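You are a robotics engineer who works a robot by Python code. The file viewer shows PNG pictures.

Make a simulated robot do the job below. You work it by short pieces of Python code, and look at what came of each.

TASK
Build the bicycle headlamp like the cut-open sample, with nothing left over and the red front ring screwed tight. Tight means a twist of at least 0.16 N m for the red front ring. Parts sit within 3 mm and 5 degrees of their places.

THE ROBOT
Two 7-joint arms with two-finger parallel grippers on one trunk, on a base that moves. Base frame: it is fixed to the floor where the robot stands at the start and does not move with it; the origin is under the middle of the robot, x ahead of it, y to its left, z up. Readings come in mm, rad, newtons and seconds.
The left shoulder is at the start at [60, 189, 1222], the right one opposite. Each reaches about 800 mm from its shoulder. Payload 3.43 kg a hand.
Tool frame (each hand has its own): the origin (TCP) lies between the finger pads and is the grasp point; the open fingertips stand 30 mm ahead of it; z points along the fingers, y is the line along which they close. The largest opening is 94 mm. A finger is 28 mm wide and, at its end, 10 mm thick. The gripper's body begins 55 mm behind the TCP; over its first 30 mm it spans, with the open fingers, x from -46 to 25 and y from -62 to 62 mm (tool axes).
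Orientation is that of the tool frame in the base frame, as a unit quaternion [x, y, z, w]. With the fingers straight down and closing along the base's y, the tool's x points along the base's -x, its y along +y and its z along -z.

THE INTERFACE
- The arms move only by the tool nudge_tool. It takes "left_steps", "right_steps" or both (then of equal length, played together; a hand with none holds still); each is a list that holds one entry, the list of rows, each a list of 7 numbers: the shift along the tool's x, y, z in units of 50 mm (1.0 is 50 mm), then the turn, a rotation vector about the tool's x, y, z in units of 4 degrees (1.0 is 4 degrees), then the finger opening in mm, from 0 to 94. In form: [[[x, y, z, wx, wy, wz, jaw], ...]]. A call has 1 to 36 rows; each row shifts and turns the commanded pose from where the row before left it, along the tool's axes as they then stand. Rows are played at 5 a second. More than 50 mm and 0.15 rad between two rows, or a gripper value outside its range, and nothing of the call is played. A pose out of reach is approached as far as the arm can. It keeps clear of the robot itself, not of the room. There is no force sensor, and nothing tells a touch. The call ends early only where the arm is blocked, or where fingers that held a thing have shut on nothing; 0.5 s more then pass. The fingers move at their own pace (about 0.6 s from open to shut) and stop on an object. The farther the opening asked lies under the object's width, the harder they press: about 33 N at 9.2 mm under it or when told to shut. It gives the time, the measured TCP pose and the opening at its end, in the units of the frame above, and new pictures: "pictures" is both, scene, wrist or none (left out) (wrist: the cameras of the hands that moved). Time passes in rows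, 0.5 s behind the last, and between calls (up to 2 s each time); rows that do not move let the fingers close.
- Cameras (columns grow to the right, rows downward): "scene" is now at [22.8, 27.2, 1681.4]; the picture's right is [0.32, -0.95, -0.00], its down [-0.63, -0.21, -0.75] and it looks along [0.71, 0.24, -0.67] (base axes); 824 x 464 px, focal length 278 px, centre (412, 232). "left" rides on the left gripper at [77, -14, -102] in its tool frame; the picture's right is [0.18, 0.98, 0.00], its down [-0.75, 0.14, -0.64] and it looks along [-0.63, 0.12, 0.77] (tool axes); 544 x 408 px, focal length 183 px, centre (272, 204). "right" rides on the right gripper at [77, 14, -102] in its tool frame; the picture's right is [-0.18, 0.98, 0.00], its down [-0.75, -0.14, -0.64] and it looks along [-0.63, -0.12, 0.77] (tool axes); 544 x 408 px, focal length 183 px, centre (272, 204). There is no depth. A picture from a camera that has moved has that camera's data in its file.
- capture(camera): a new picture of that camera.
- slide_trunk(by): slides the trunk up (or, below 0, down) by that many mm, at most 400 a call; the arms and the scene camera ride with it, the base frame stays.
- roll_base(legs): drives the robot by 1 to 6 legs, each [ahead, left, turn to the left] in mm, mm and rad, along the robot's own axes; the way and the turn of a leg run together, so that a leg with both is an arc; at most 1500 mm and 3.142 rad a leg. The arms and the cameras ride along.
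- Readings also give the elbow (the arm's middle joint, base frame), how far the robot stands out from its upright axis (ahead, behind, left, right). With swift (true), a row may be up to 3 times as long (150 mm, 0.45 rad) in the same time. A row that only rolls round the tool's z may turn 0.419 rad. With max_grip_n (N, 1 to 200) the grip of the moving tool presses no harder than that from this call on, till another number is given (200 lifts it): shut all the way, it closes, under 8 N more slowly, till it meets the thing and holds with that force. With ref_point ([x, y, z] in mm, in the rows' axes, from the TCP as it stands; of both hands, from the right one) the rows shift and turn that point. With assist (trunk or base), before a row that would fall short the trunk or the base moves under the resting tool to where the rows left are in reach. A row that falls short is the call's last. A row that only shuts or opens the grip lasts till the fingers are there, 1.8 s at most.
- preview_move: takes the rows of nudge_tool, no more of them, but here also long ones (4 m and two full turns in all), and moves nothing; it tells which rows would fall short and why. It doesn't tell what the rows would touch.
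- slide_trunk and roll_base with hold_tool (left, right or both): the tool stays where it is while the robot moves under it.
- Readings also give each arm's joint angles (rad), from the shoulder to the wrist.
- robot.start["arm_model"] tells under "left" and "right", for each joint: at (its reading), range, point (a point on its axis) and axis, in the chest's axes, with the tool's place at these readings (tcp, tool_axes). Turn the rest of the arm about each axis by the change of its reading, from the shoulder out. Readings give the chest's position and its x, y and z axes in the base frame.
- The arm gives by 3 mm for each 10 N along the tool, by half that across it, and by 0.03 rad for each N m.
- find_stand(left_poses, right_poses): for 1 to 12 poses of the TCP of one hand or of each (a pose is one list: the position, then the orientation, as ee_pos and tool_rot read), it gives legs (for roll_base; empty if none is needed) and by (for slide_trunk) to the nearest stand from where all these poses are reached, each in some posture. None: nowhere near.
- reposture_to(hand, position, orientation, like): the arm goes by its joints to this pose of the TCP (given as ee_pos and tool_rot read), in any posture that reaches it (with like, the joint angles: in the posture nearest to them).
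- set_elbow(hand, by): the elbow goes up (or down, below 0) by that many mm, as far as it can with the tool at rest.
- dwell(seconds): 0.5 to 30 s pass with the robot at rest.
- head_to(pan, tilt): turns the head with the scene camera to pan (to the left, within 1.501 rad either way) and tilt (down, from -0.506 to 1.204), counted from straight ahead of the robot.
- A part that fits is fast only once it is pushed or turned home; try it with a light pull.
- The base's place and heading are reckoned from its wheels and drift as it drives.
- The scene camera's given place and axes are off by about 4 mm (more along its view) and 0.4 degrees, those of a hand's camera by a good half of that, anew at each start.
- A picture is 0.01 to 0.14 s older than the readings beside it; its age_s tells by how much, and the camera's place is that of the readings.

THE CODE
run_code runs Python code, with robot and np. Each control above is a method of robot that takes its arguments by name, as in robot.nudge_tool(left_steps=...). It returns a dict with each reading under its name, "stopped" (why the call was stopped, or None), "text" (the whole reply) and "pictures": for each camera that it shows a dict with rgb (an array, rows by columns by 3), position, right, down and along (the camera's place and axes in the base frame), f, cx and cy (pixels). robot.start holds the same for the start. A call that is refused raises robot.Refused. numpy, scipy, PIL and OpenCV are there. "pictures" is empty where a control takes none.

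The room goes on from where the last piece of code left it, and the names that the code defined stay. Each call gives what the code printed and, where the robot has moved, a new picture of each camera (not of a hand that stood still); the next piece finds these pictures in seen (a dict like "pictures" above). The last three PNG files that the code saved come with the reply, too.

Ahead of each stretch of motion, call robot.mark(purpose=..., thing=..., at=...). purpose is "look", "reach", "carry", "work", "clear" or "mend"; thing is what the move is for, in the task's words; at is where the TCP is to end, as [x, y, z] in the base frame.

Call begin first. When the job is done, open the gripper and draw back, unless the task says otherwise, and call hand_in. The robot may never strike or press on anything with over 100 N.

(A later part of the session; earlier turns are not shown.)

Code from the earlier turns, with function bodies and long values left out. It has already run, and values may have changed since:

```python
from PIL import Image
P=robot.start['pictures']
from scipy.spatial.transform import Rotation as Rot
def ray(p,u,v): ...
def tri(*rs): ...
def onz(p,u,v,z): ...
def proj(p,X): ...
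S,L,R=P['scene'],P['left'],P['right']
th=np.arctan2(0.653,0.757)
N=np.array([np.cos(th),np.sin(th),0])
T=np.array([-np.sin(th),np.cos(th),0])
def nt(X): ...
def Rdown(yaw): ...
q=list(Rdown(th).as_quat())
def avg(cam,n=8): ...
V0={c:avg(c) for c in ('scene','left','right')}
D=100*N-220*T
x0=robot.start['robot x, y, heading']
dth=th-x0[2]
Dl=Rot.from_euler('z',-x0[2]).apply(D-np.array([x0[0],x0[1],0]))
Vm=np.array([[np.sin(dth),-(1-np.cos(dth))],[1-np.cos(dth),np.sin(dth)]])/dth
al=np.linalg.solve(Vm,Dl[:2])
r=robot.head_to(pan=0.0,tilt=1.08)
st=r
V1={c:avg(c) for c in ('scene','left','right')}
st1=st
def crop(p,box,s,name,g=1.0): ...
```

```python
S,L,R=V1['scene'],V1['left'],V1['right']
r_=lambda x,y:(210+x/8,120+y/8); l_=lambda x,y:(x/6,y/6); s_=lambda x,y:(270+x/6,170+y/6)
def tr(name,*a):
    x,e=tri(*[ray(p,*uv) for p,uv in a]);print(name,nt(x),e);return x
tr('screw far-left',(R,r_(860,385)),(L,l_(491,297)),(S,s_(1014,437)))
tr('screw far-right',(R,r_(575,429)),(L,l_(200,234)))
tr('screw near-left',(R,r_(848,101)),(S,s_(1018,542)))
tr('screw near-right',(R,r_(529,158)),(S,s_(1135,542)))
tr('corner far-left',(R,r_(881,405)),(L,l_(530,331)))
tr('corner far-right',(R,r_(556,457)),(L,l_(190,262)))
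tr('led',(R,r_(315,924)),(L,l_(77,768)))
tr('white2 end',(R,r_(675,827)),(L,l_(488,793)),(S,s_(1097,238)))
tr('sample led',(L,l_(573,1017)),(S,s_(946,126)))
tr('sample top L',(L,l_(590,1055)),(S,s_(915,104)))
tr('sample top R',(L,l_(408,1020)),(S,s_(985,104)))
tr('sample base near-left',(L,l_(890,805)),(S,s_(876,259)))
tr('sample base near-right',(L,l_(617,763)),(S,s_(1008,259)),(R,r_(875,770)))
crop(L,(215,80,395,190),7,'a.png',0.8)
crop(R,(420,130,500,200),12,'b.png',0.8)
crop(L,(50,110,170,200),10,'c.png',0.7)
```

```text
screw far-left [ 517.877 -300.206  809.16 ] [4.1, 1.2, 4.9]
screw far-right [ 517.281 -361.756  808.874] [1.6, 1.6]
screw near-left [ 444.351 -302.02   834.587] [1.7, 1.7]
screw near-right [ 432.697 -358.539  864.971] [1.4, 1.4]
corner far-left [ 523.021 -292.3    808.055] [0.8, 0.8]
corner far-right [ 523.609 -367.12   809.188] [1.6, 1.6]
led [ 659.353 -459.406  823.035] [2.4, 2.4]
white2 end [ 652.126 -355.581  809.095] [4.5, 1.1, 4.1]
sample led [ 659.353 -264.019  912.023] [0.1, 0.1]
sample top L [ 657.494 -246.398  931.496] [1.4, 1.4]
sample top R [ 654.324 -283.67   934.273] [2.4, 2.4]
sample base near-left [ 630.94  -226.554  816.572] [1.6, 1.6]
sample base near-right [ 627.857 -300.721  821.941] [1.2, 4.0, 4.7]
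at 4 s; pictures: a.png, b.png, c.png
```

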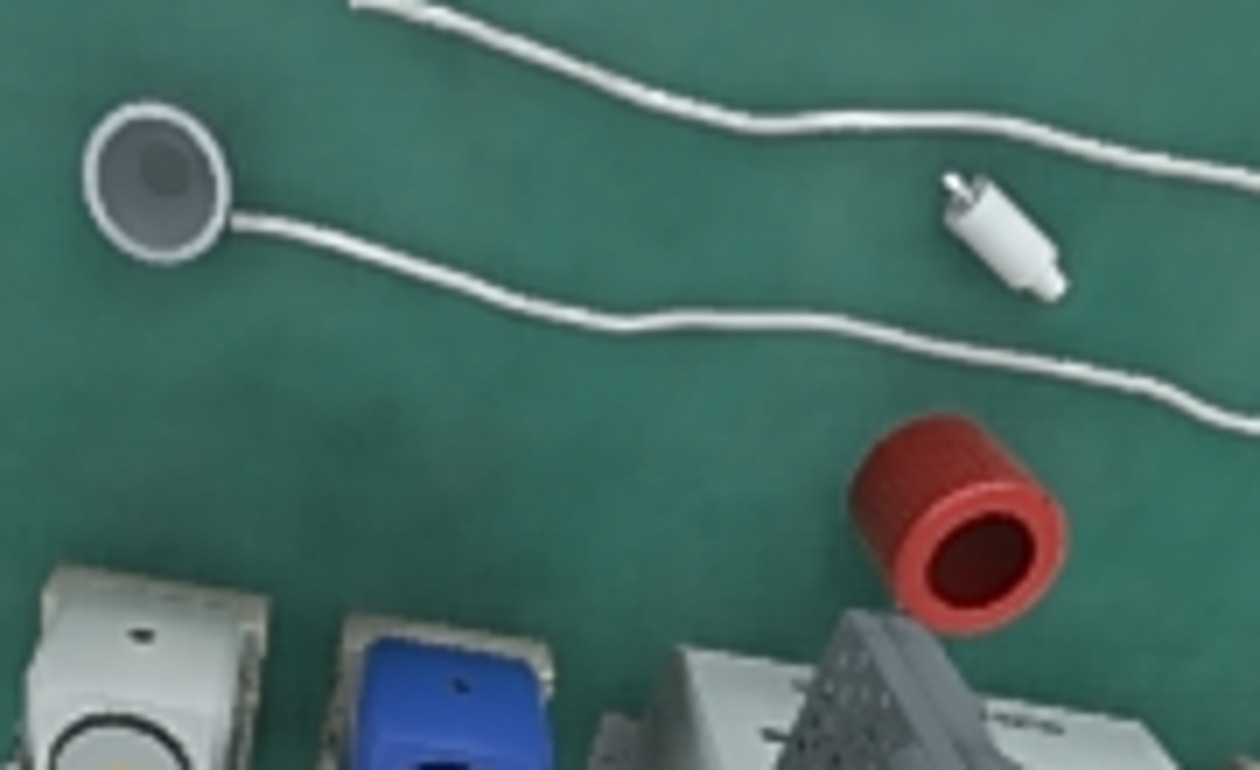

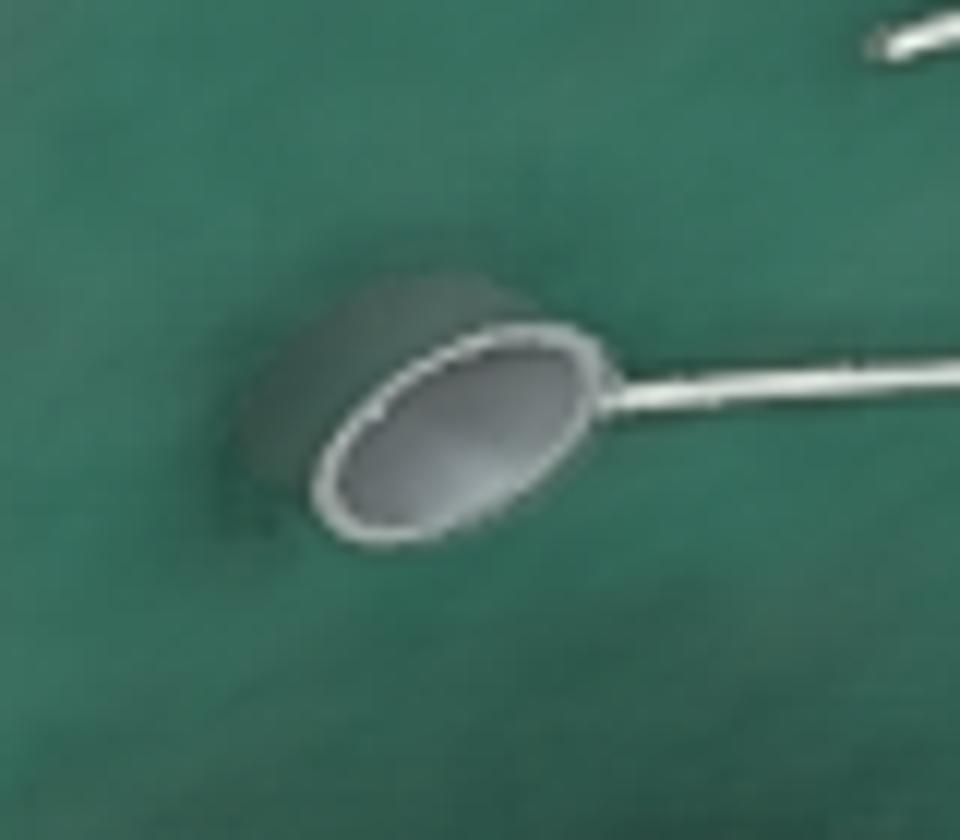

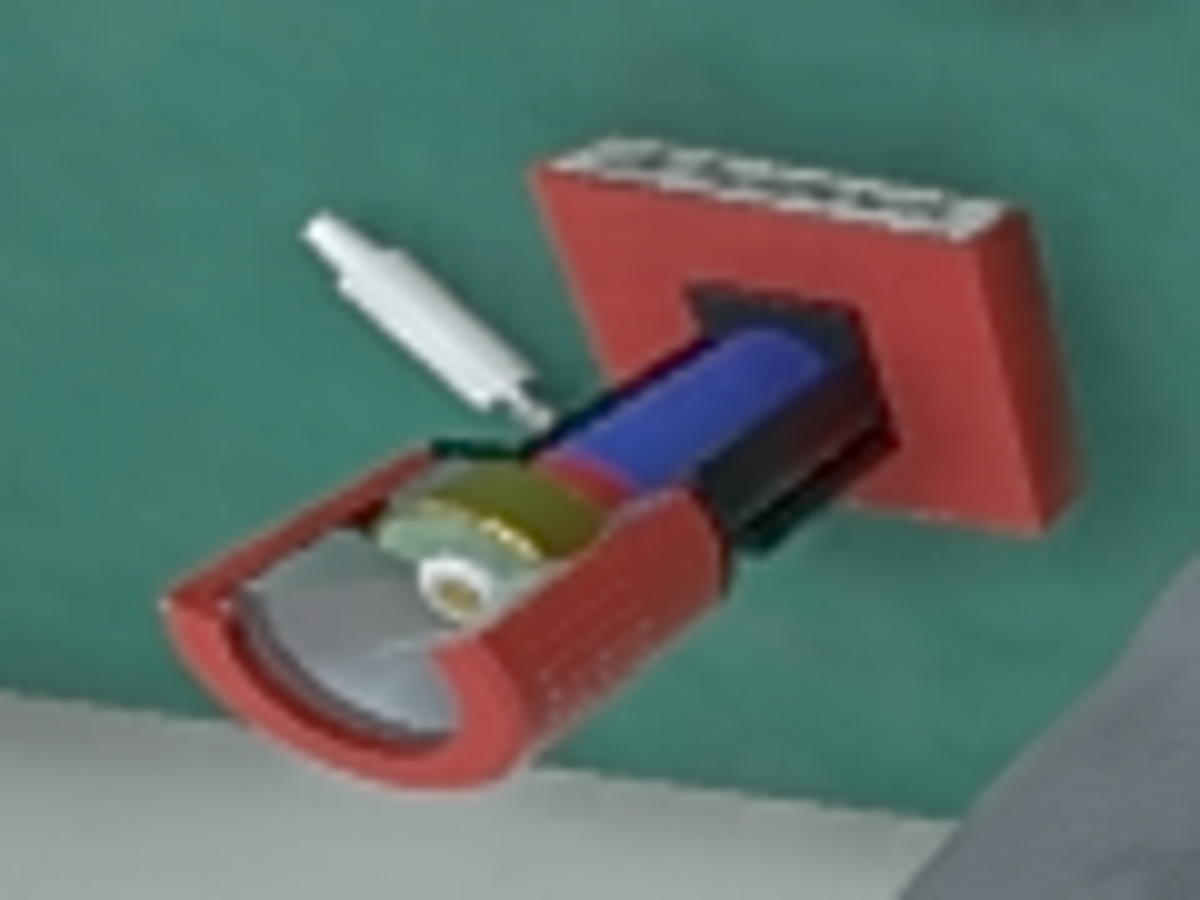

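```python
pts=[nt(onz(R,*r_(*q),808)) for q in [(848,101),(529,158),(575,429),(860,385)]];print(np.array(pts),np.mean(pts,0))
pts=[nt(onz(R,*r_(*q),808)) for q in [(99,464),(253,438),(299,568)]];print(np.array(pts),(pts[0]+pts[2])/2)
for zz in (865,870,875,880,885,890,895):
    print(zz,'cell',nt(onz(R,*r_(154,688),zz)),'hous',nt(onz(R,*r_(748,470),zz)), np.linalg.norm(onz(R,*r_(645,470),zz)-onz(R,*r_(851,470),zz)))
crop(R,(110,130,450,310),4,'a.png',0.6)
crop(L,(80,130,450,310),4,'b.png',0.6)
```

```text
[[ 452.422 -297.709  808.   ]
 [ 452.434 -361.328  808.   ]
 [ 516.03  -361.132  808.   ]
 [ 516.201 -296.625  808.   ]] [ 484.272 -329.198  808.   ]
[[ 505.564 -471.685  808.   ]
 [ 505.215 -434.395  808.   ]
 [ 542.751 -433.62   808.   ]] [ 524.158 -452.653  808.   ]
865 cell [ 528.796 -455.546  865.   ] hous [ 496.965 -327.904  865.   ] 38.82504464567516
870 cell [ 524.864 -453.282  870.   ] hous [ 493.708 -328.346  870.   ] 38.001782460652414
875 cell [ 520.932 -451.017  875.   ] hous [ 490.451 -328.788  875.   ] 37.178520275629566
880 cell [ 517.    -448.753  880.   ] hous [ 487.194 -329.23   880.   ] 36.35525809060676
885 cell [ 513.069 -446.488  885.   ] hous [ 483.937 -329.672  885.   ] 35.531995905583955
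890 cell [ 509.137 -444.224  890.   ] hous [ 480.68  -330.114  890.   ] 34.70873372056122
895 cell [ 505.205 -441.96   895.   ] hous [ 477.423 -330.557  895.   ] 33.88547153553836
at 4 s; pictures: a.png, b.png
```

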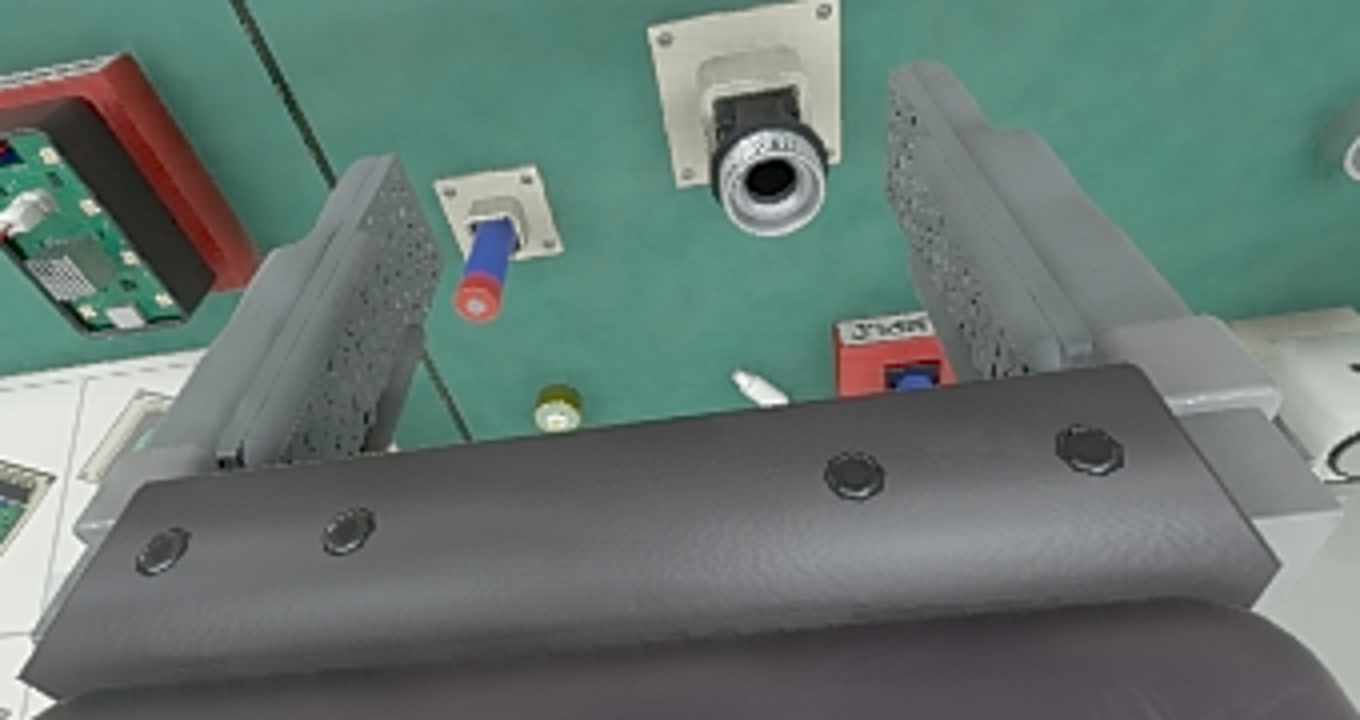

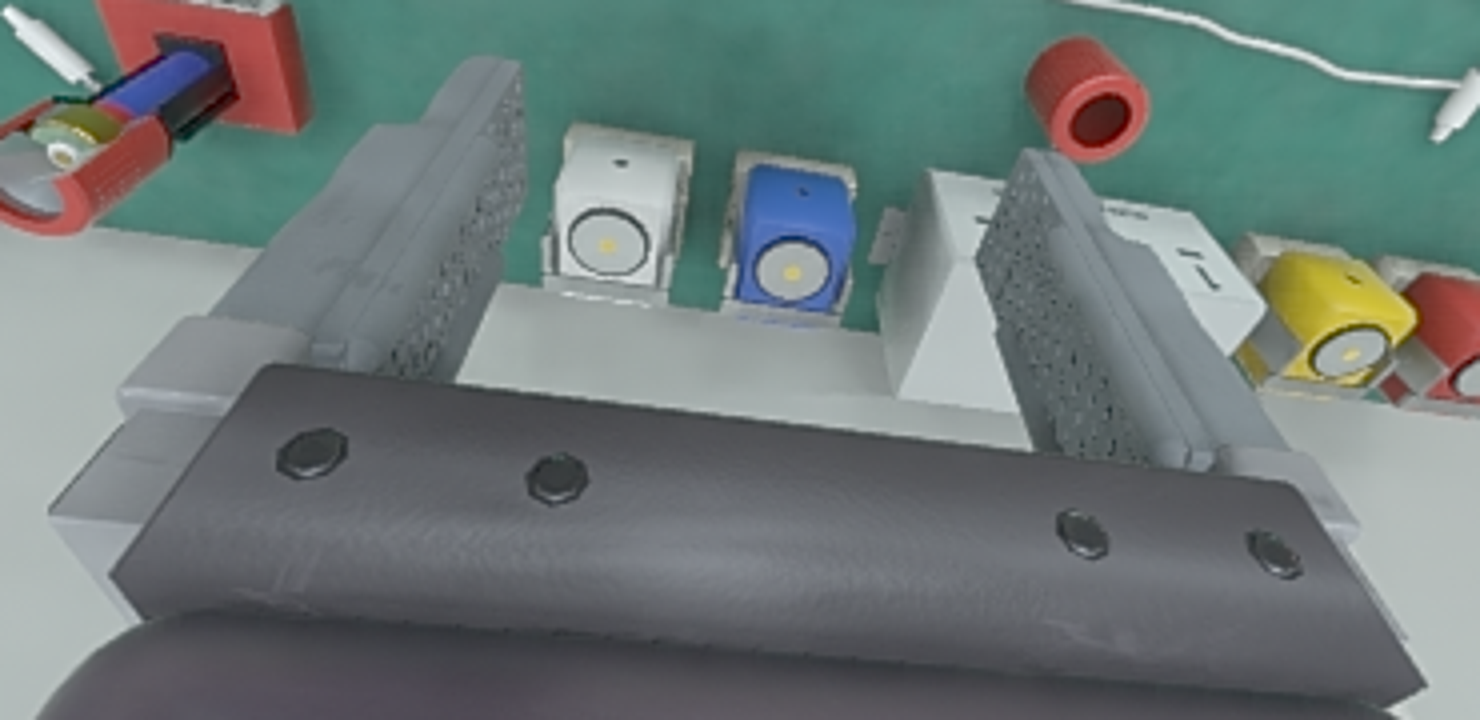

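```python
def camtool(p,pos,quat):
    Rt=Rot.from_quat(quat).as_matrix()
    return Rt.T@(p['position']-np.array(pos)), Rt.T@np.c_[p['right'],p['down'],p['along']]
for h in ('left','right'):
    for p,s in ((P[h],robot.start),(V0[h],robot.start),(V1[h],st1)):
        a,b=camtool(p,s[h+'_ee_pos'],s[h+'_tool_rot']);print(h,a,b.T.ravel())
def nominal(h):
    s=1 if h=='right' else -1
    az=np.arcsin(0.184);el=np.arcsin(0.6405)
    right=np.array([-s*np.sin(az),np.cos(az),0]);along=np.array([-np.cos(az)*np.sin(el),-s*np.sin(az)*np.sin(el),np.cos(el)])
    return dict(position=np.array([77,14.3*s,-102.]),right=right,along=along,down=np.cross(along,right),f=182.8,cx=272.,cy=204.)
def ony(p,u,v,y):
    o,d=ray(p,u,v);return o+d*(y-o[1])/d[1]
nR,nL=nominal('right'),nominal('left')
for q,y in (((397,154),-47),((443,262),-47),((889,74),47),((888,200),47)):
    print('R',ony(nR,110+q[0]/4,130+q[1]/4,y),onz(nR,110+q[0]/4,130+q[1]/4,30))
for q,y in (((521,61),-47),((526,190),-47),((1021,150),47),((975,258),47)):
    print('L',ony(nL,80+q[0]/4,130+q[1]/4,y),onz(nL,80+q[0]/4,130+q[1]/4,30))
def onx(p,u,v,x):
    o,d=ray(p,u,v);return o+d*(x-o[0])/d[0]
for q in ((162,551),(348,531),(855,475),(1090,448),(145,484),(1135,364)): print('R',onx(nR,110+q[0]/4,130+q[1]/4,25))
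for q in ((311,453),(557,478),(1083,533),(1274,553),(267,363),(1293,484)): print('L',onx(nL,80+q[0]/4,130+q[1]/4,25))
```

```text
left [  76.631  -15.047 -100.547] [ 0.182  0.983  0.    -0.754  0.139 -0.642 -0.631  0.116  0.767]
left [  76.631  -15.047 -100.547] [ 0.182  0.983  0.    -0.754  0.139 -0.642 -0.631  0.116  0.767]
left [  75.656  -13.874 -103.29 ] [ 0.186  0.983 -0.    -0.753  0.142 -0.642 -0.631  0.119  0.766]
right [  77.103   14.7   -101.446] [-0.186  0.983 -0.002 -0.752 -0.144 -0.643 -0.632 -0.118  0.766]
right [  77.103   14.7   -101.446] [-0.186  0.983 -0.002 -0.752 -0.144 -0.643 -0.632 -0.118  0.766]
right [  77.758   14.956 -101.018] [-0.183  0.983 -0.003 -0.753 -0.141 -0.643 -0.633 -0.116  0.766]
R [ 16.848 -47.     25.859] [ 14.9   -48.985  30.   ]
R [ -9.023 -47.     24.408] [-12.829 -49.712  30.   ]
R [16.459 47.    24.381] [13.768 48.454 30.   ]
R [-9.515 47.    22.761] [-14.535  48.897  30.   ]
L [ 20.426 -47.     20.666] [ 16.122 -49.488  30.   ]
L [ -6.353 -47.     21.488] [-12.098 -49.254  30.   ]
L [17.777 47.    25.789] [15.825 49.02  30.   ]
L [-7.869 47.    24.337] [-11.673  49.748  30.   ]
R [ 25.    -41.07  -65.247]
R [ 25.    -22.679 -65.31 ]
R [ 25.     21.851 -65.321]
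R [ 25.     40.189 -65.228]
R [ 25.    -47.642 -56.997]
R [ 25.     47.415 -57.204]
L [ 25.    -41.035 -65.842]
L [ 25.    -22.102 -65.651]
L [ 25.     24.103 -65.346]
L [ 25.     43.131 -65.224]
L [ 25.    -48.513 -57.284]
L [ 25.     50.362 -56.636]
at 4 s; pictures: none, as the robot has not moved
```

```python
RW=Rot.from_euler('z',th)      # bench frame -> base frame
def B(w): return RW.apply(np.array(w,float))
def W(b): return RW.inv().apply(np.array(b,float))
def Rd(yaw=0.0): return Rot.from_euler('z',yaw)*Rot.from_quat([0,1,0,0])   # in bench frame
def meas(s,h): return W(s[h+'_ee_pos']),RW.inv()*Rot.from_quat(s[h+'_tool_rot'])
def show(s,h):
    p,q=meas(s,h);print(h,'t',s['time_s'],'stop',s['stopped'],'pos',p.round(1),'cmd',CMD[h][0].round(1),'rot err',(q*CMD[h][1].inv()).as_rotvec().round(4),'jaw',s[h+'_gripper_width'],'J',s[h+'_joint angles'],'chest',s['chest position'])
CMD={h:[meas(st1,h)[0],Rd(0.7175-th),94.0] for h in ('left','right')}
def rows_from(h,poses):
    p,q,_=CMD[h];rows=[]
    for pp,qq,j in poses:
        rows.append([float(x) for x in list(q.inv().apply(pp-p)/50)+list(np.degrees((q.inv()*qq).as_rotvec())/4)+[j]]);p,q=pp,qq
    return rows
def path(h,way,dyaw=0.0,jaw=None,v=28,n=None,rad=25,jspan=(0,0.6),start=None):
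    p0,q0,j0=start or CMD[h]; jaw=j0 if jaw is None else jaw
    pts=[p0]+[np.array(w,float) for w in way]; dense=[pts[0]]
    for i in range(1,len(pts)-1):
        a,b,c=pts[i-1],pts[i],pts[i+1]
        ra=min(rad,0.5*np.linalg.norm(b-a));rc=min(rad,0.5*np.linalg.norm(c-b))
        A=b+(a-b)/np.linalg.norm(a-b)*ra;C=b+(c-b)/np.linalg.norm(c-b)*rc
        for u in np.linspace(0,1,12): dense.append((1-u)**2*A+2*u*(1-u)*b+u*u*C)
    dense.append(pts[-1]);dense=np.array(dense)
    s=np.r_[0,np.cumsum(np.linalg.norm(np.diff(dense,axis=0),axis=1)+1e-9)]
    if n is None: n=int(max(2,np.ceil(1.5*s[-1]/v),np.ceil(1.5*abs(dyaw)/0.14)))
    out=[]
    for k in range(1,n+1):
        u=k/n;e=u*u*(3-2*u)
        out.append((np.array([np.interp(e*s[-1],s,dense[:,i]) for i in range(3)]),Rot.from_euler('z',e*dyaw)*q0,jaw if u>jspan[0] else j0))
    return out
def play(**kw):
    global st
    a={k:v for k,v in kw.items() if k not in('left','right')}
    hs=[h for h in ('left','right') if h in kw]; n=max(len(kw[h]) for h in hs)
    for h in hs:
        kw[h]=list(kw[h])+[kw[h][-1]]*(n-len(kw[h])); a[h+'_steps']=[rows_from(h,kw[h])]
    st=robot.nudge_tool(**a)
    for h in hs: CMD[h]=list(kw[h][-1]); show(st,h)
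    if st['stopped']: print(st['text'])
    return st
VIEWS={}
def toW(p):
    p=dict(p)
    for k in ('position','right','down','along'): p[k]=W(p[k])
    return p
def snap(name,h,n=6):
    p=toW(avg(h,n));p['hand']=h
    if h!='scene': p['cmd']=list(CMD[h]);p['meas']=meas(st,h);p['jaw']=st[h+'_gripper_width']; print(name,'cam',p['position'].round(1),'tcp from cam',(p['position']-CMD[h][1].apply(nominal(h)['position'])).round(1))
    VIEWS[name]=p;return p
for h in ('left','right'):
    p=toW(V1[h]);p['hand']=h;p['cmd']=list(CMD[h]);p['meas']=meas(st1,h);p['jaw']=94;VIEWS[h[0]+'1']=p
VIEWS['s1']=toW(V1['scene'])
def mark(pu,thing,w): robot.mark(purpose=pu,thing=thing,at=[float(x) for x in B(w)])
tgt=[524,-453,924]
ps=path('right',[[524,-453,950],tgt],jaw=44)
print(robot.preview_move(right_steps=[rows_from('right',ps)])['text'])
mark('reach','cell',[524,-453,890])
play(right=ps)
p=snap('r2','right')
crop(p,(200,90,340,230),8,'a.png',0.8)
crop(p,(350,10,510,130),8,'b.png',0.8)
```

```text
every row is in reach
right t 6.5 stop None pos [ 522.7 -453.   924.9] cmd [ 524. -453.  924.] rot err [0.001 0.004 0.   ] jaw 44.2 J [0.138, 0.67, 0.454, 1.758, -0.003, 0.262, -0.134] chest [220.3, -96.0, 1221.0]
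r2 cam [ 446.2 -438.  1028. ] tcp from cam [ 523.2 -451.8  926. ]
at 7 s; pictures: scene, right, a.png, b.png
```

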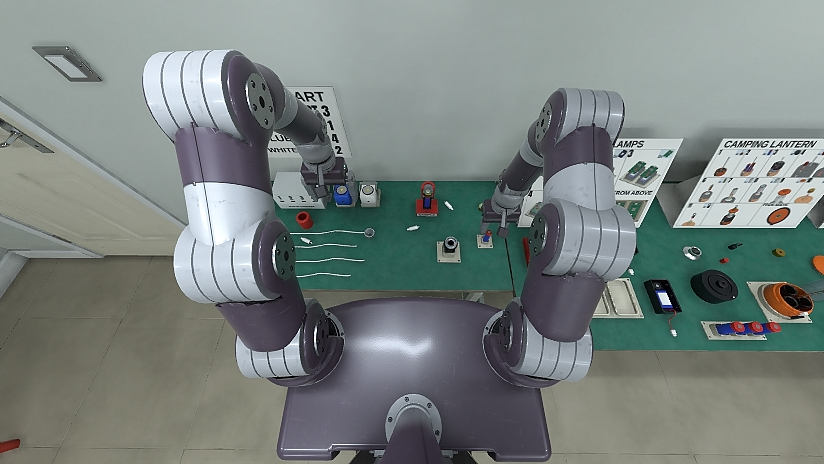

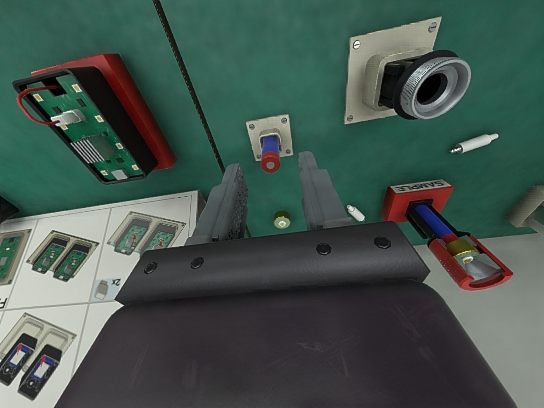

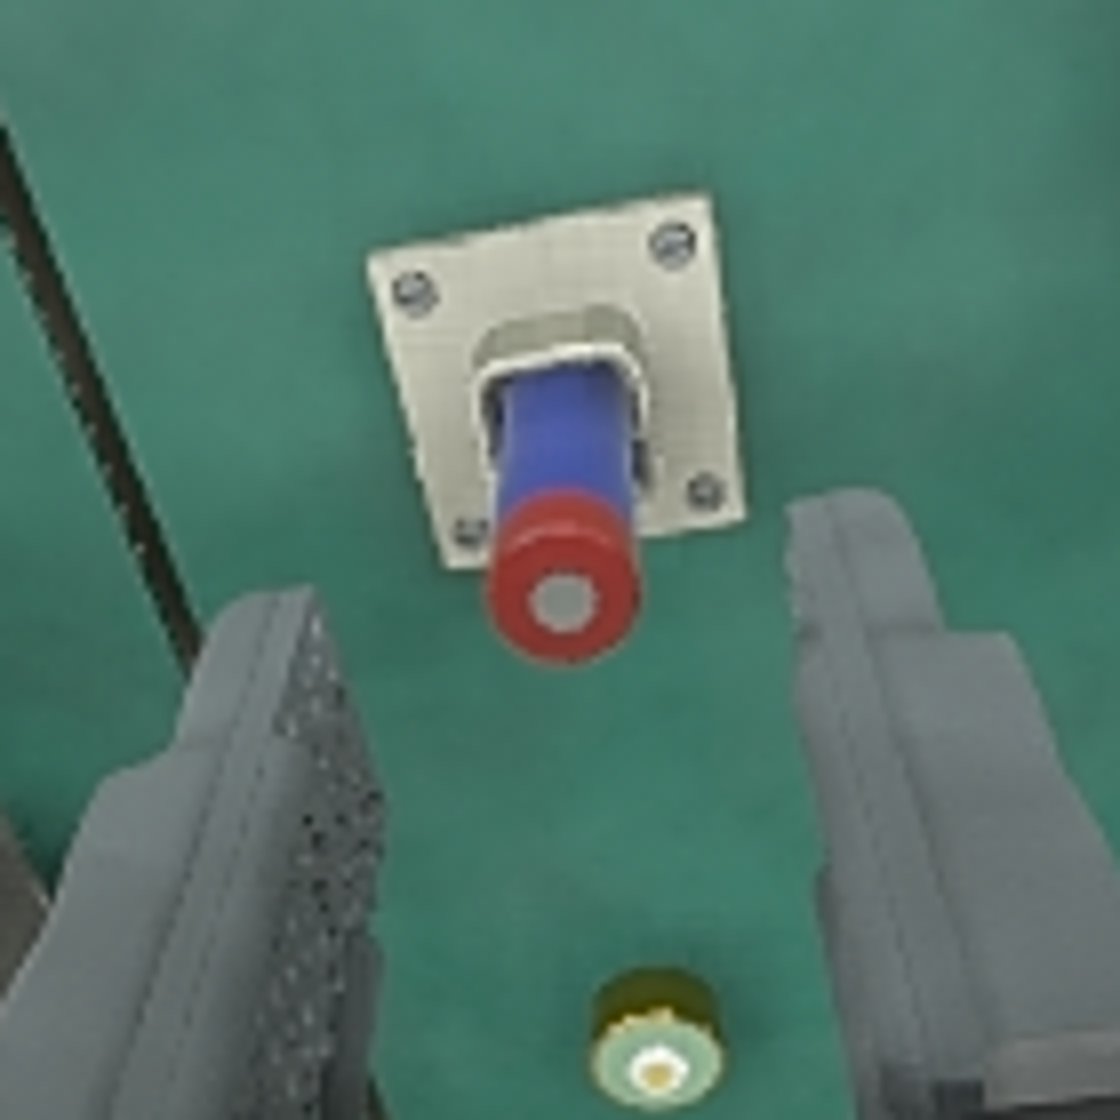

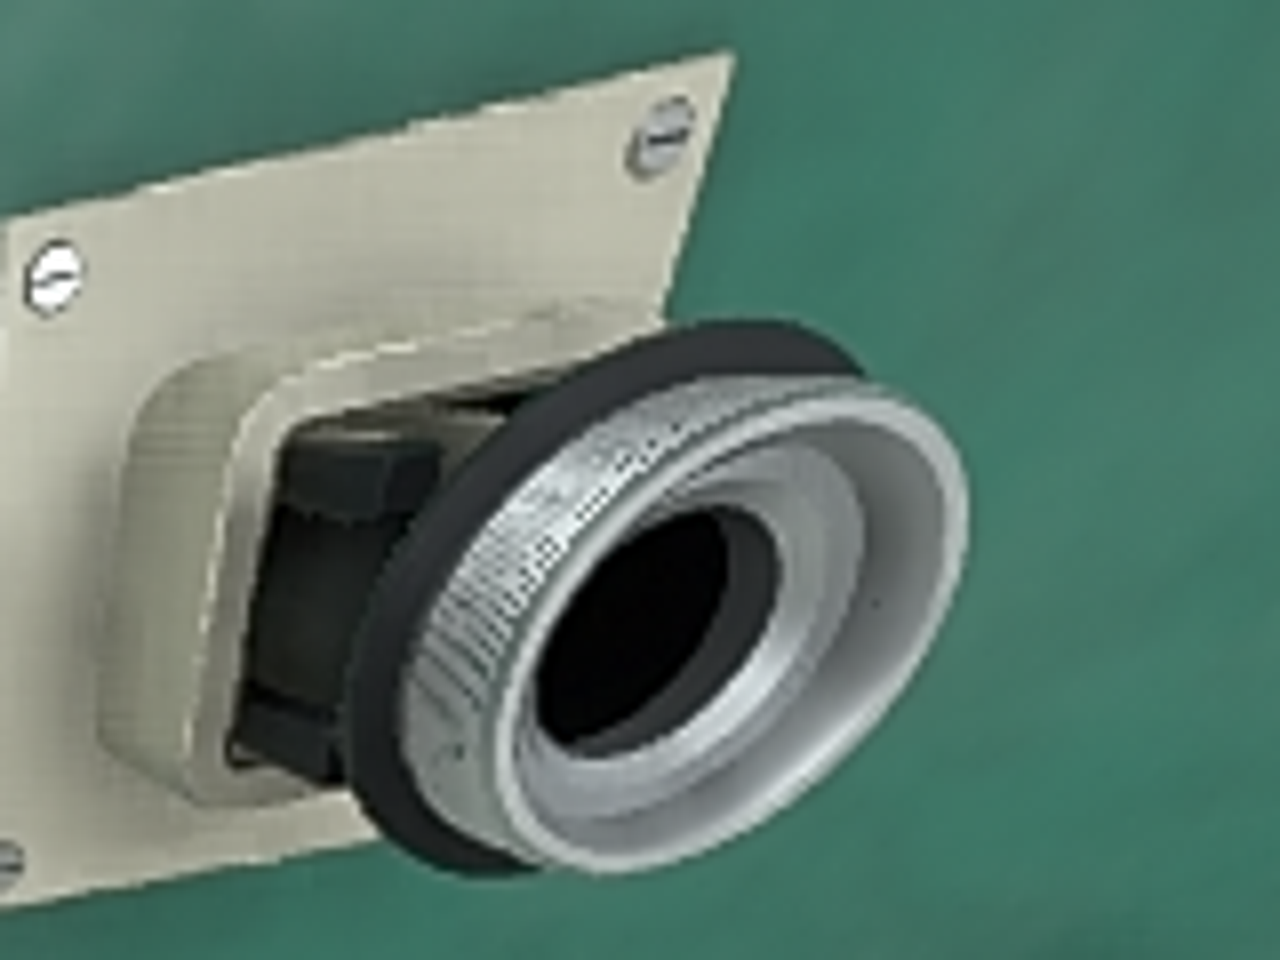

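```python
from scipy.optimize import least_squares
from scipy.ndimage import map_coordinates
from PIL import ImageDraw
PO={};CO={};CI={};AX={};PT={}
def addp(v,org,s,**kw):
    for k,(x,y) in kw.items(): PO[(v,k)]=np.array([org[0]+x/s,org[1]+y/s])
addp('r1',(210,120),8,hNL=(848,101),hNR=(529,158),hFR=(575,429),cNR=(99,464),cNL=(253,438),cFL=(299,568),led=(315,924),ctop=(152,692),kNL=(880,65),kNR=(496,135),kFR=(556,457),kFL=(881,405))
addp('l1',(0,0),6,hFL=(491,297),hFR=(200,234),kFL=(530,331),kFR=(190,262),led=(77,768),sled=(573,1017))
addp('r1',(210,120),8,hFL=(857,385))
addp('r2',(200,90),8,cNR=(415,292),cNL=(673,243),cFL=(705,490),led=(658,1074),ctop=(564,602))
addp('r2',(350,10),8,hNL=(665,138),hNR=(55,278),hFR=(1,863),kNL=(737,50))
def camof(v,x):
    p=VIEWS[v];h=p['hand'];nm=nominal(h)
    q0=p['cmd'][1];
    Rc=np.c_[p['right'],p['down'],p['along']];Rn=np.c_[nm['right'],nm['down'],nm['along']]
    if 'prior' not in p:
        qc=Rot.from_matrix(Rc@Rn.T);pc=p['position']-qc.apply(nm['position'])
        pm,qm=p['meas']
        p['prior']=((pc+pm)/2,Rot.from_rotvec(((qc*q0.inv()).as_rotvec()+(qm*q0.inv()).as_rotvec())/2)*q0)
    pos=p['prior'][0]+x['v'+v][:3];q=Rot.from_rotvec(x['v'+v][3:]*1e-3)*p['prior'][1]
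    m=x['m'+h];M=(q*Rot.from_rotvec(m[3:]*1e-3)).as_matrix()@Rn
    return dict(position=pos+q.apply(nm['position']+m[:3]),right=M[:,0],down=M[:,1],along=M[:,2],f=182.8,cx=272.,cy=204.,rgb=p['rgb'],tcp=pos,q=q)
def projn(p,X):
    r=np.asarray(X,float)-p['position'];z=r@p['along']
    return np.stack([p['cx']+p['f']*(r@p['right'])/z,p['cy']+p['f']*(r@p['down'])/z],-1)
def onzn(p,uv,z):
    d=p['along']+np.outer((uv[:,0]-p['cx'])/p['f'],p['right'])+np.outer((uv[:,1]-p['cy'])/p['f'],p['down'])
    return p['position']+d*((z-p['position'][2])/d[:,2])[:,None]
def circ(c,z,r,a): return np.c_[c[0]+r*np.cos(a),c[1]+r*np.sin(a),np.full(len(a),z)]
def cres(p,uv,c,z,r):
    Xs=onzn(p,uv,z);a=np.arctan2(Xs[:,1]-c[1],Xs[:,0]-c[0])
    u0=projn(p,circ(c,z,r,a));tg=projn(p,circ(c,z,r,a+1e-3))-u0;tg/=np.linalg.norm(tg,axis=1)[:,None]
    d=uv-u0;return d[:,0]*tg[:,1]-d[:,1]*tg[:,0]
X={'mleft':np.zeros(6),'mright':np.zeros(6)}
MP={'left':(np.array([-1,-1.0,0.5]),np.array([1.5,0.4,1.5])),'right':(np.array([0,0.4,0]),np.array([1.5,0.4,1.5]))}
EXTRA=[]
def BA(verbose=True):
    vs=sorted({v for v,_ in PO}|{k[0] for k in CO})
    for v in vs: X.setdefault('v'+v,np.zeros(6))
    names=sorted({k for _,k in PO});names=[k for k in names if sum(1 for v,kk in PO if kk==k)>1]
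    for k in names:
        if 'p'+k not in X: X['p'+k]=tri(*[ray(camof(v,X),*uv) for (v,kk),uv in PO.items() if kk==k])[0]
    keys=['mleft','mright']+['v'+v for v in vs]+['p'+k for k in names]+sorted({'a'+k[1] for k in CO})+sorted({'c'+k[1]+k[2] for k in CO})
    idx=np.cumsum([0]+[len(X[k]) for k in keys]);x0=np.concatenate([X[k] for k in keys])
    def un(x): return {k:x[idx[i]:idx[i+1]] for i,k in enumerate(keys)}
    def f(xx,rep=False):
        x=un(xx);cs={v:camof(v,x) for v in vs};r=[(xx-x0)*0.02]
        for h in ('left','right'): r+=[(x['m'+h][:3]-MP[h][0])/MP[h][1],x['m'+h][3:]/3]
        for v in vs: r+=[x['v'+v][:3]/0.5,x['v'+v][3:]/1.2]
        for (v,k),uv in PO.items():
            if k in names:
                e=projn(cs[v],x['p'+k])-uv;r.append(e/0.25)
                if rep and np.abs(e).max()>0.45: print('  res',v,k,e)
        for (v,a,c),uv in CO.items():
            e=cres(cs[v],uv,x['a'+a],*x['c'+a+c]);r.append(e/0.2*np.sqrt(8/max(8,len(e))))
            if rep and np.sqrt((e**2).mean())>0.25: print('  circ',v,a,c,len(e),np.sqrt((e**2).mean()).round(2))
        for g in EXTRA: r.append(np.atleast_1d(g(x)))
        return np.concatenate(r)
    s=least_squares(f,x0,loss='soft_l1',f_scale=2);X.update(un(s.x));f(s.x,True)
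    if verbose:
        for k in keys:
            if k[0]=='v': c=camof(k[1:],X);print(k,'tcp',c['tcp'].round(1),'-cmd',(c['tcp']-VIEWS[k[1:]]['cmd'][0]).round(1),'rot',((c['q']*VIEWS[k[1:]]['cmd'][1].inv()).as_rotvec()*1e3).round(1))
            elif k[0]!='p' or verbose==2: print(k,X[k].round(2))
def edges(p,c,z,r,a0=0,a1=360,w=1.5,n=48,chan=None,sign=0,thr=6):
    a=np.radians(np.linspace(a0,a1,n,endpoint=False))
    u0=projn(p,circ(c,z,r,a));tg=projn(p,circ(c,z,r,a+1e-3))-u0;tg/=np.linalg.norm(tg,axis=1)[:,None]
    nr=np.c_[tg[:,1],-tg[:,0]];o=projn(p,circ(c,z,r+0.1,a))-u0;nr*=np.sign((nr*o).sum(1))[:,None]
    ss=np.arange(-w-0.5,w+0.51,0.1);out=[]
    for u,m in zip(u0,nr):
        q=u+ss[:,None]*m
        if q.min()<2 or q[:,0].max()>p['rgb'].shape[1]-2: continue
        x0,y0=max(0,int(u[0])-12),max(0,int(u[1])-12);sub=p['rgb'][y0:y0+25,x0:x0+25]
        I=np.stack([map_coordinates(sub[...,k],[q[:,1]-0.5-y0,q[:,0]-0.5-x0],order=3,mode='nearest') for k in range(3)],1)
        g=I[10:]-I[:-10]
        g=np.linalg.norm(g,axis=1) if chan is None else (g@np.array(chan,float))*sign
        i=np.argmax(g)
        if 0<i<len(g)-1 and g[i]>thr: out.append(u+ss[i+5]*m)
    return np.array(out)
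def addc(v,a,c,**kw): CO[(v,a,c)]=edges(camof(v,X),X['a'+a],*X['c'+a+c],**kw)
def manc(v,a,c,org,s,pts): CO[(v,a,c)]=np.array(org)+np.array(pts,float)/s
def over(p,box,s,name,circles=(),pts=(),g=0.8):
    im=crop(p,box,s,None,g);d=ImageDraw.Draw(im);cols=['yellow','cyan','magenta','lime','orange','white']
    for i,(c,z,r) in enumerate(circles):
        u=(projn(p,circ(c,z,r,np.linspace(0,2*np.pi,91)))-box[:2])*s
        for k in range(0,90,2): d.line([tuple(u[k]),tuple(u[k+1])],fill=cols[i%6])
    for q in pts:
        u=(projn(p,q)-box[:2])*s;d.ellipse([u[0]-3,u[1]-3,u[0]+3,u[1]+3],outline='red')
    if name: im.save(name)
    return im
def cs(a): return [(X['a'+a],*X[k]) for k in X if k.startswith('c'+a)]
X['aH']=np.array([484.,-329]);X['cHout']=np.array([885,17.5]);X['cHin']=np.array([885,15.])
manc('r2','H','out',(350,10),8,[(970,510),(940,420),(947,600),(880,700),(790,790),(700,850),(610,873),(540,850),(497,750),(520,640),(600,520),(700,435),(800,392)])
manc('r2','H','in',(350,10),8,[(945,510),(910,437),(840,415),(920,610),(850,705),(770,780),(690,830),(610,848),(545,815),(520,740),(620,535),(720,452)])
manc('r1','H','out',(210,120),8,[(851,460),(830,515),(790,545),(745,554),(690,540),(655,505)])
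X['aC']=np.array([524.,-453]);X['cCtop']=np.array([871,9.])
manc('r2','C','top',(200,90),8,[(487,592),(642,590),(565,664),(562,523),(510,643),(620,643)])
manc('r1','C','top',(210,120),8,[(109,685),(200,692),(157,724),(150,657)])
BA(2)
over(camof('r2',X),(350,10,510,130),8,'a.png',cs('H'))
over(camof('r1',X),(210,120,350,245),8,'b.png',cs('H')+cs('C'))
crop(VIEWS['r2'],(380,170,520,300),8,'c.png',0.7)
```

```text
circ r2 H out 13 0.42
  circ r2 H in 12 0.55
mleft [-1.09 -0.93  1.42 -3.53  0.07 -0.11]
mright [ 0.11  0.33 -0.91 -4.16 -1.76 -0.68]
vl1 tcp [ 542.2   -3.1 1065.5] -cmd [0.8 0.4 0.6] rot [-0.5  1.4  0.1]
vr1 tcp [ 421.  -362.9  999.1] -cmd [ 0.   0.5 -0.5] rot [-0.2 -0.3  0.2]
vr2 tcp [ 522.8 -452.4  925.7] -cmd [-1.2  0.6  1.7] rot [1.5 2.7 1.7]
pcFL [ 546.42 -434.14  804.42]
pcNL [ 507.84 -434.3   805.78]
pcNR [ 508.07 -472.4   805.3 ]
pctop [ 528.25 -453.97  869.23]
phFL [ 517.46 -296.27  808.6 ]
phFR [ 517.94 -360.37  807.82]
phNL [ 454.2  -296.1   808.25]
phNR [ 454.47 -359.99  807.05]
pkFL [ 523.37 -290.68  807.74]
pkFR [ 524.23 -365.79  808.07]
pkNL [ 448.38 -289.86  806.6 ]
pled [ 659.77 -458.62  821.99]
aC [ 527.72 -453.67]
aH [ 486.14 -328.48]
cCtop [869.01   9.34]
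cHin [884.37  15.54]
cHout [884.23  17.48]
at 7 s; pictures: a.png, b.png, c.png
```

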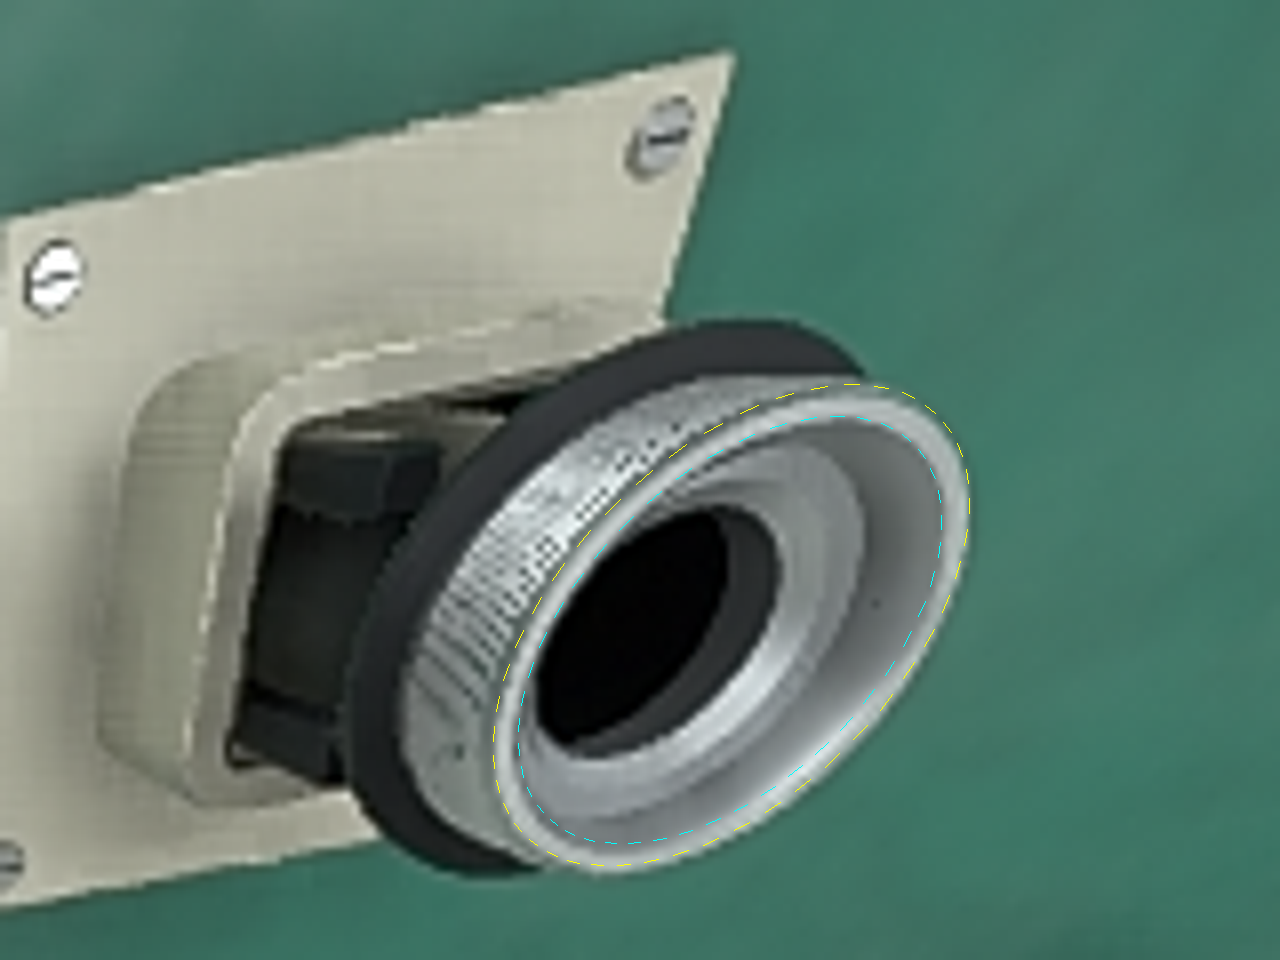

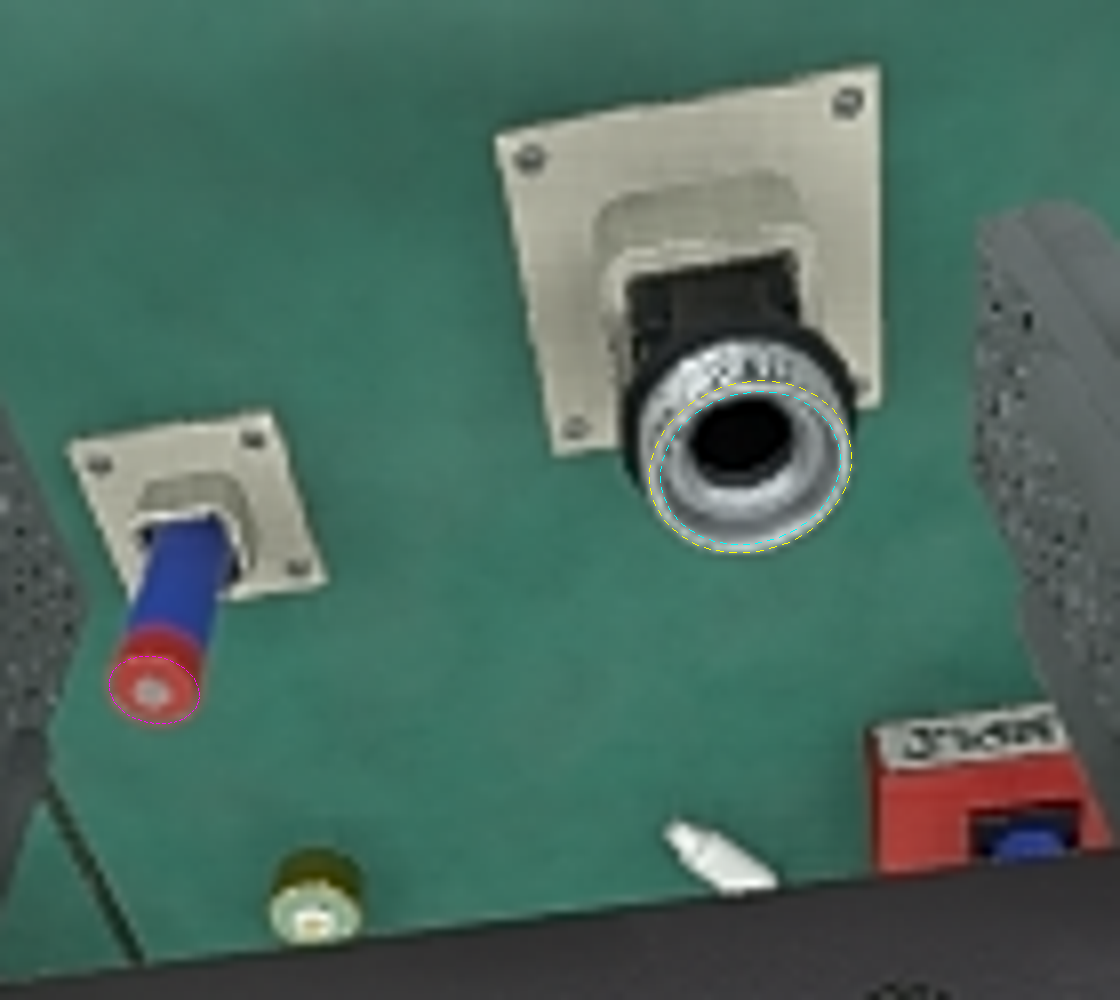

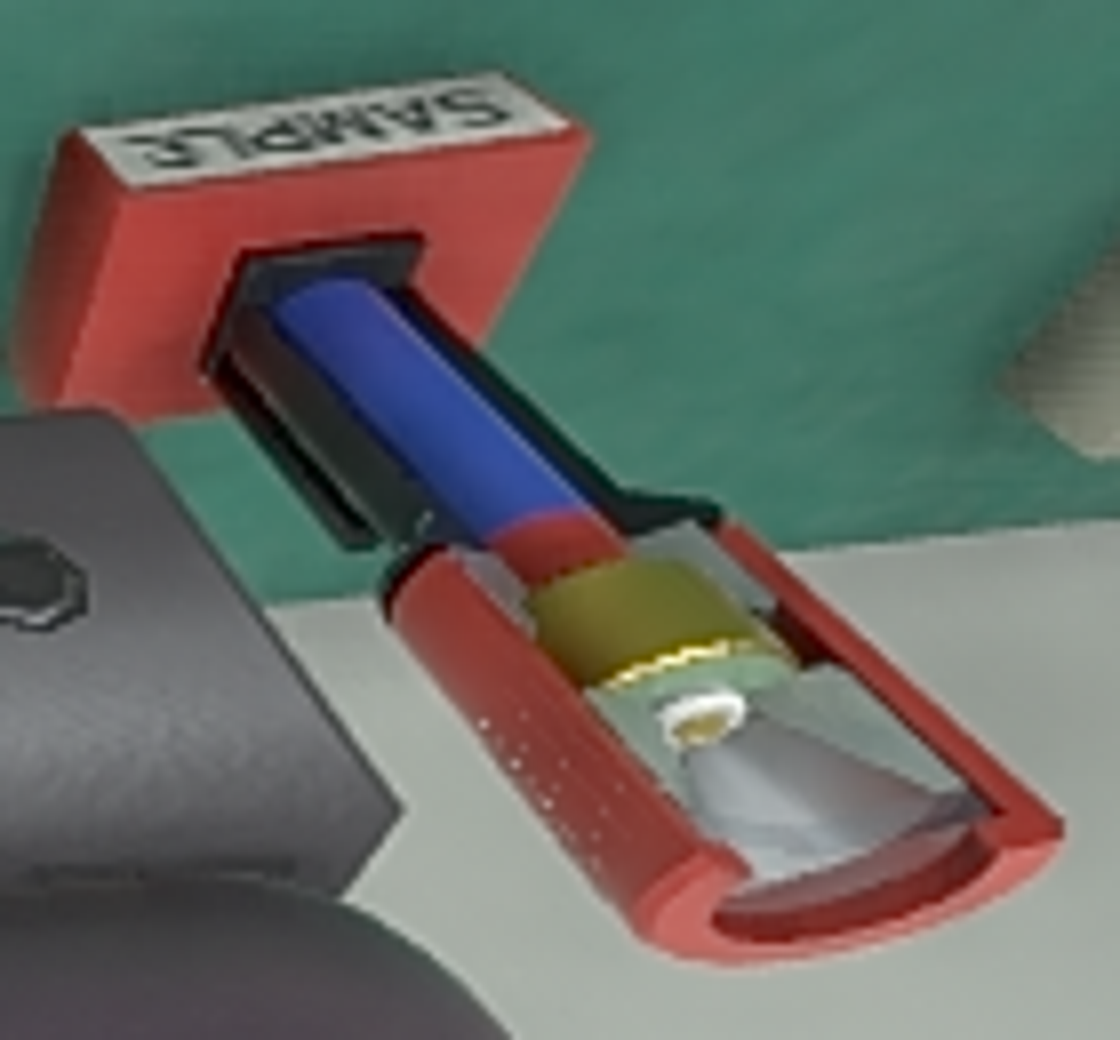

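```python
import cv2
def ortho(p,o,eu,ev,w,h,s,g=1.0):
    u,v=np.meshgrid((np.arange(int(w*s))+.5)/s,(np.arange(int(h*s))+.5)/s)
    Xs=np.array(o,float)+u[...,None]*np.array(eu)+v[...,None]*np.array(ev)
    uv=projn(p,Xs).astype(np.float32)-0.5
    uv[((Xs-p['position'])@p['along'])<1]=-10
    a=cv2.remap(p['rgb'].astype(np.float32),uv[...,0],uv[...,1],cv2.INTER_CUBIC)
    return (255*(np.clip(a,0,255)/255)**g).astype(np.uint8)
s2=snap('s2','scene')
a=ortho(camof('l1',X),(800,560,803),(0,-1,0),(-1,0,0),1120,460,1.4);b=ortho(s2,(800,560,803),(0,-1,0),(-1,0,0),1120,460,1.4)
Image.fromarray(np.clip((np.vstack([a,b]).astype(float)-15)*2,0,255).astype(np.uint8)).save('a.png')
addp('r2',(380,170),8,sled=(699,728))
BA(False);print(X['psled'])
n0=X['psled'][0];t0=X['psled'][1]
im=Image.fromarray(np.hstack([ortho(camof(v,X),(n0,t0+30,945),(0,-1,0),(0,0,-1),60,135,8,0.7) for v in ('r2','l1')]));d=ImageDraw.Draw(im)
for z in range(815,945,5): d.line([(0,(945-z)*8),(25,(945-z)*8)],fill='white');d.text((28,(945-z)*8-5),str(z),fill='white')
im.save('b.png')
crop(VIEWS['l1'],(220,88,256,124),24,'c.png',0.8)
```

```text
circ r2 H out 13 0.43
  circ r2 H in 12 0.56
[ 655.219 -259.098  914.917]
at 7 s; pictures: a.png, b.png, c.png
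```

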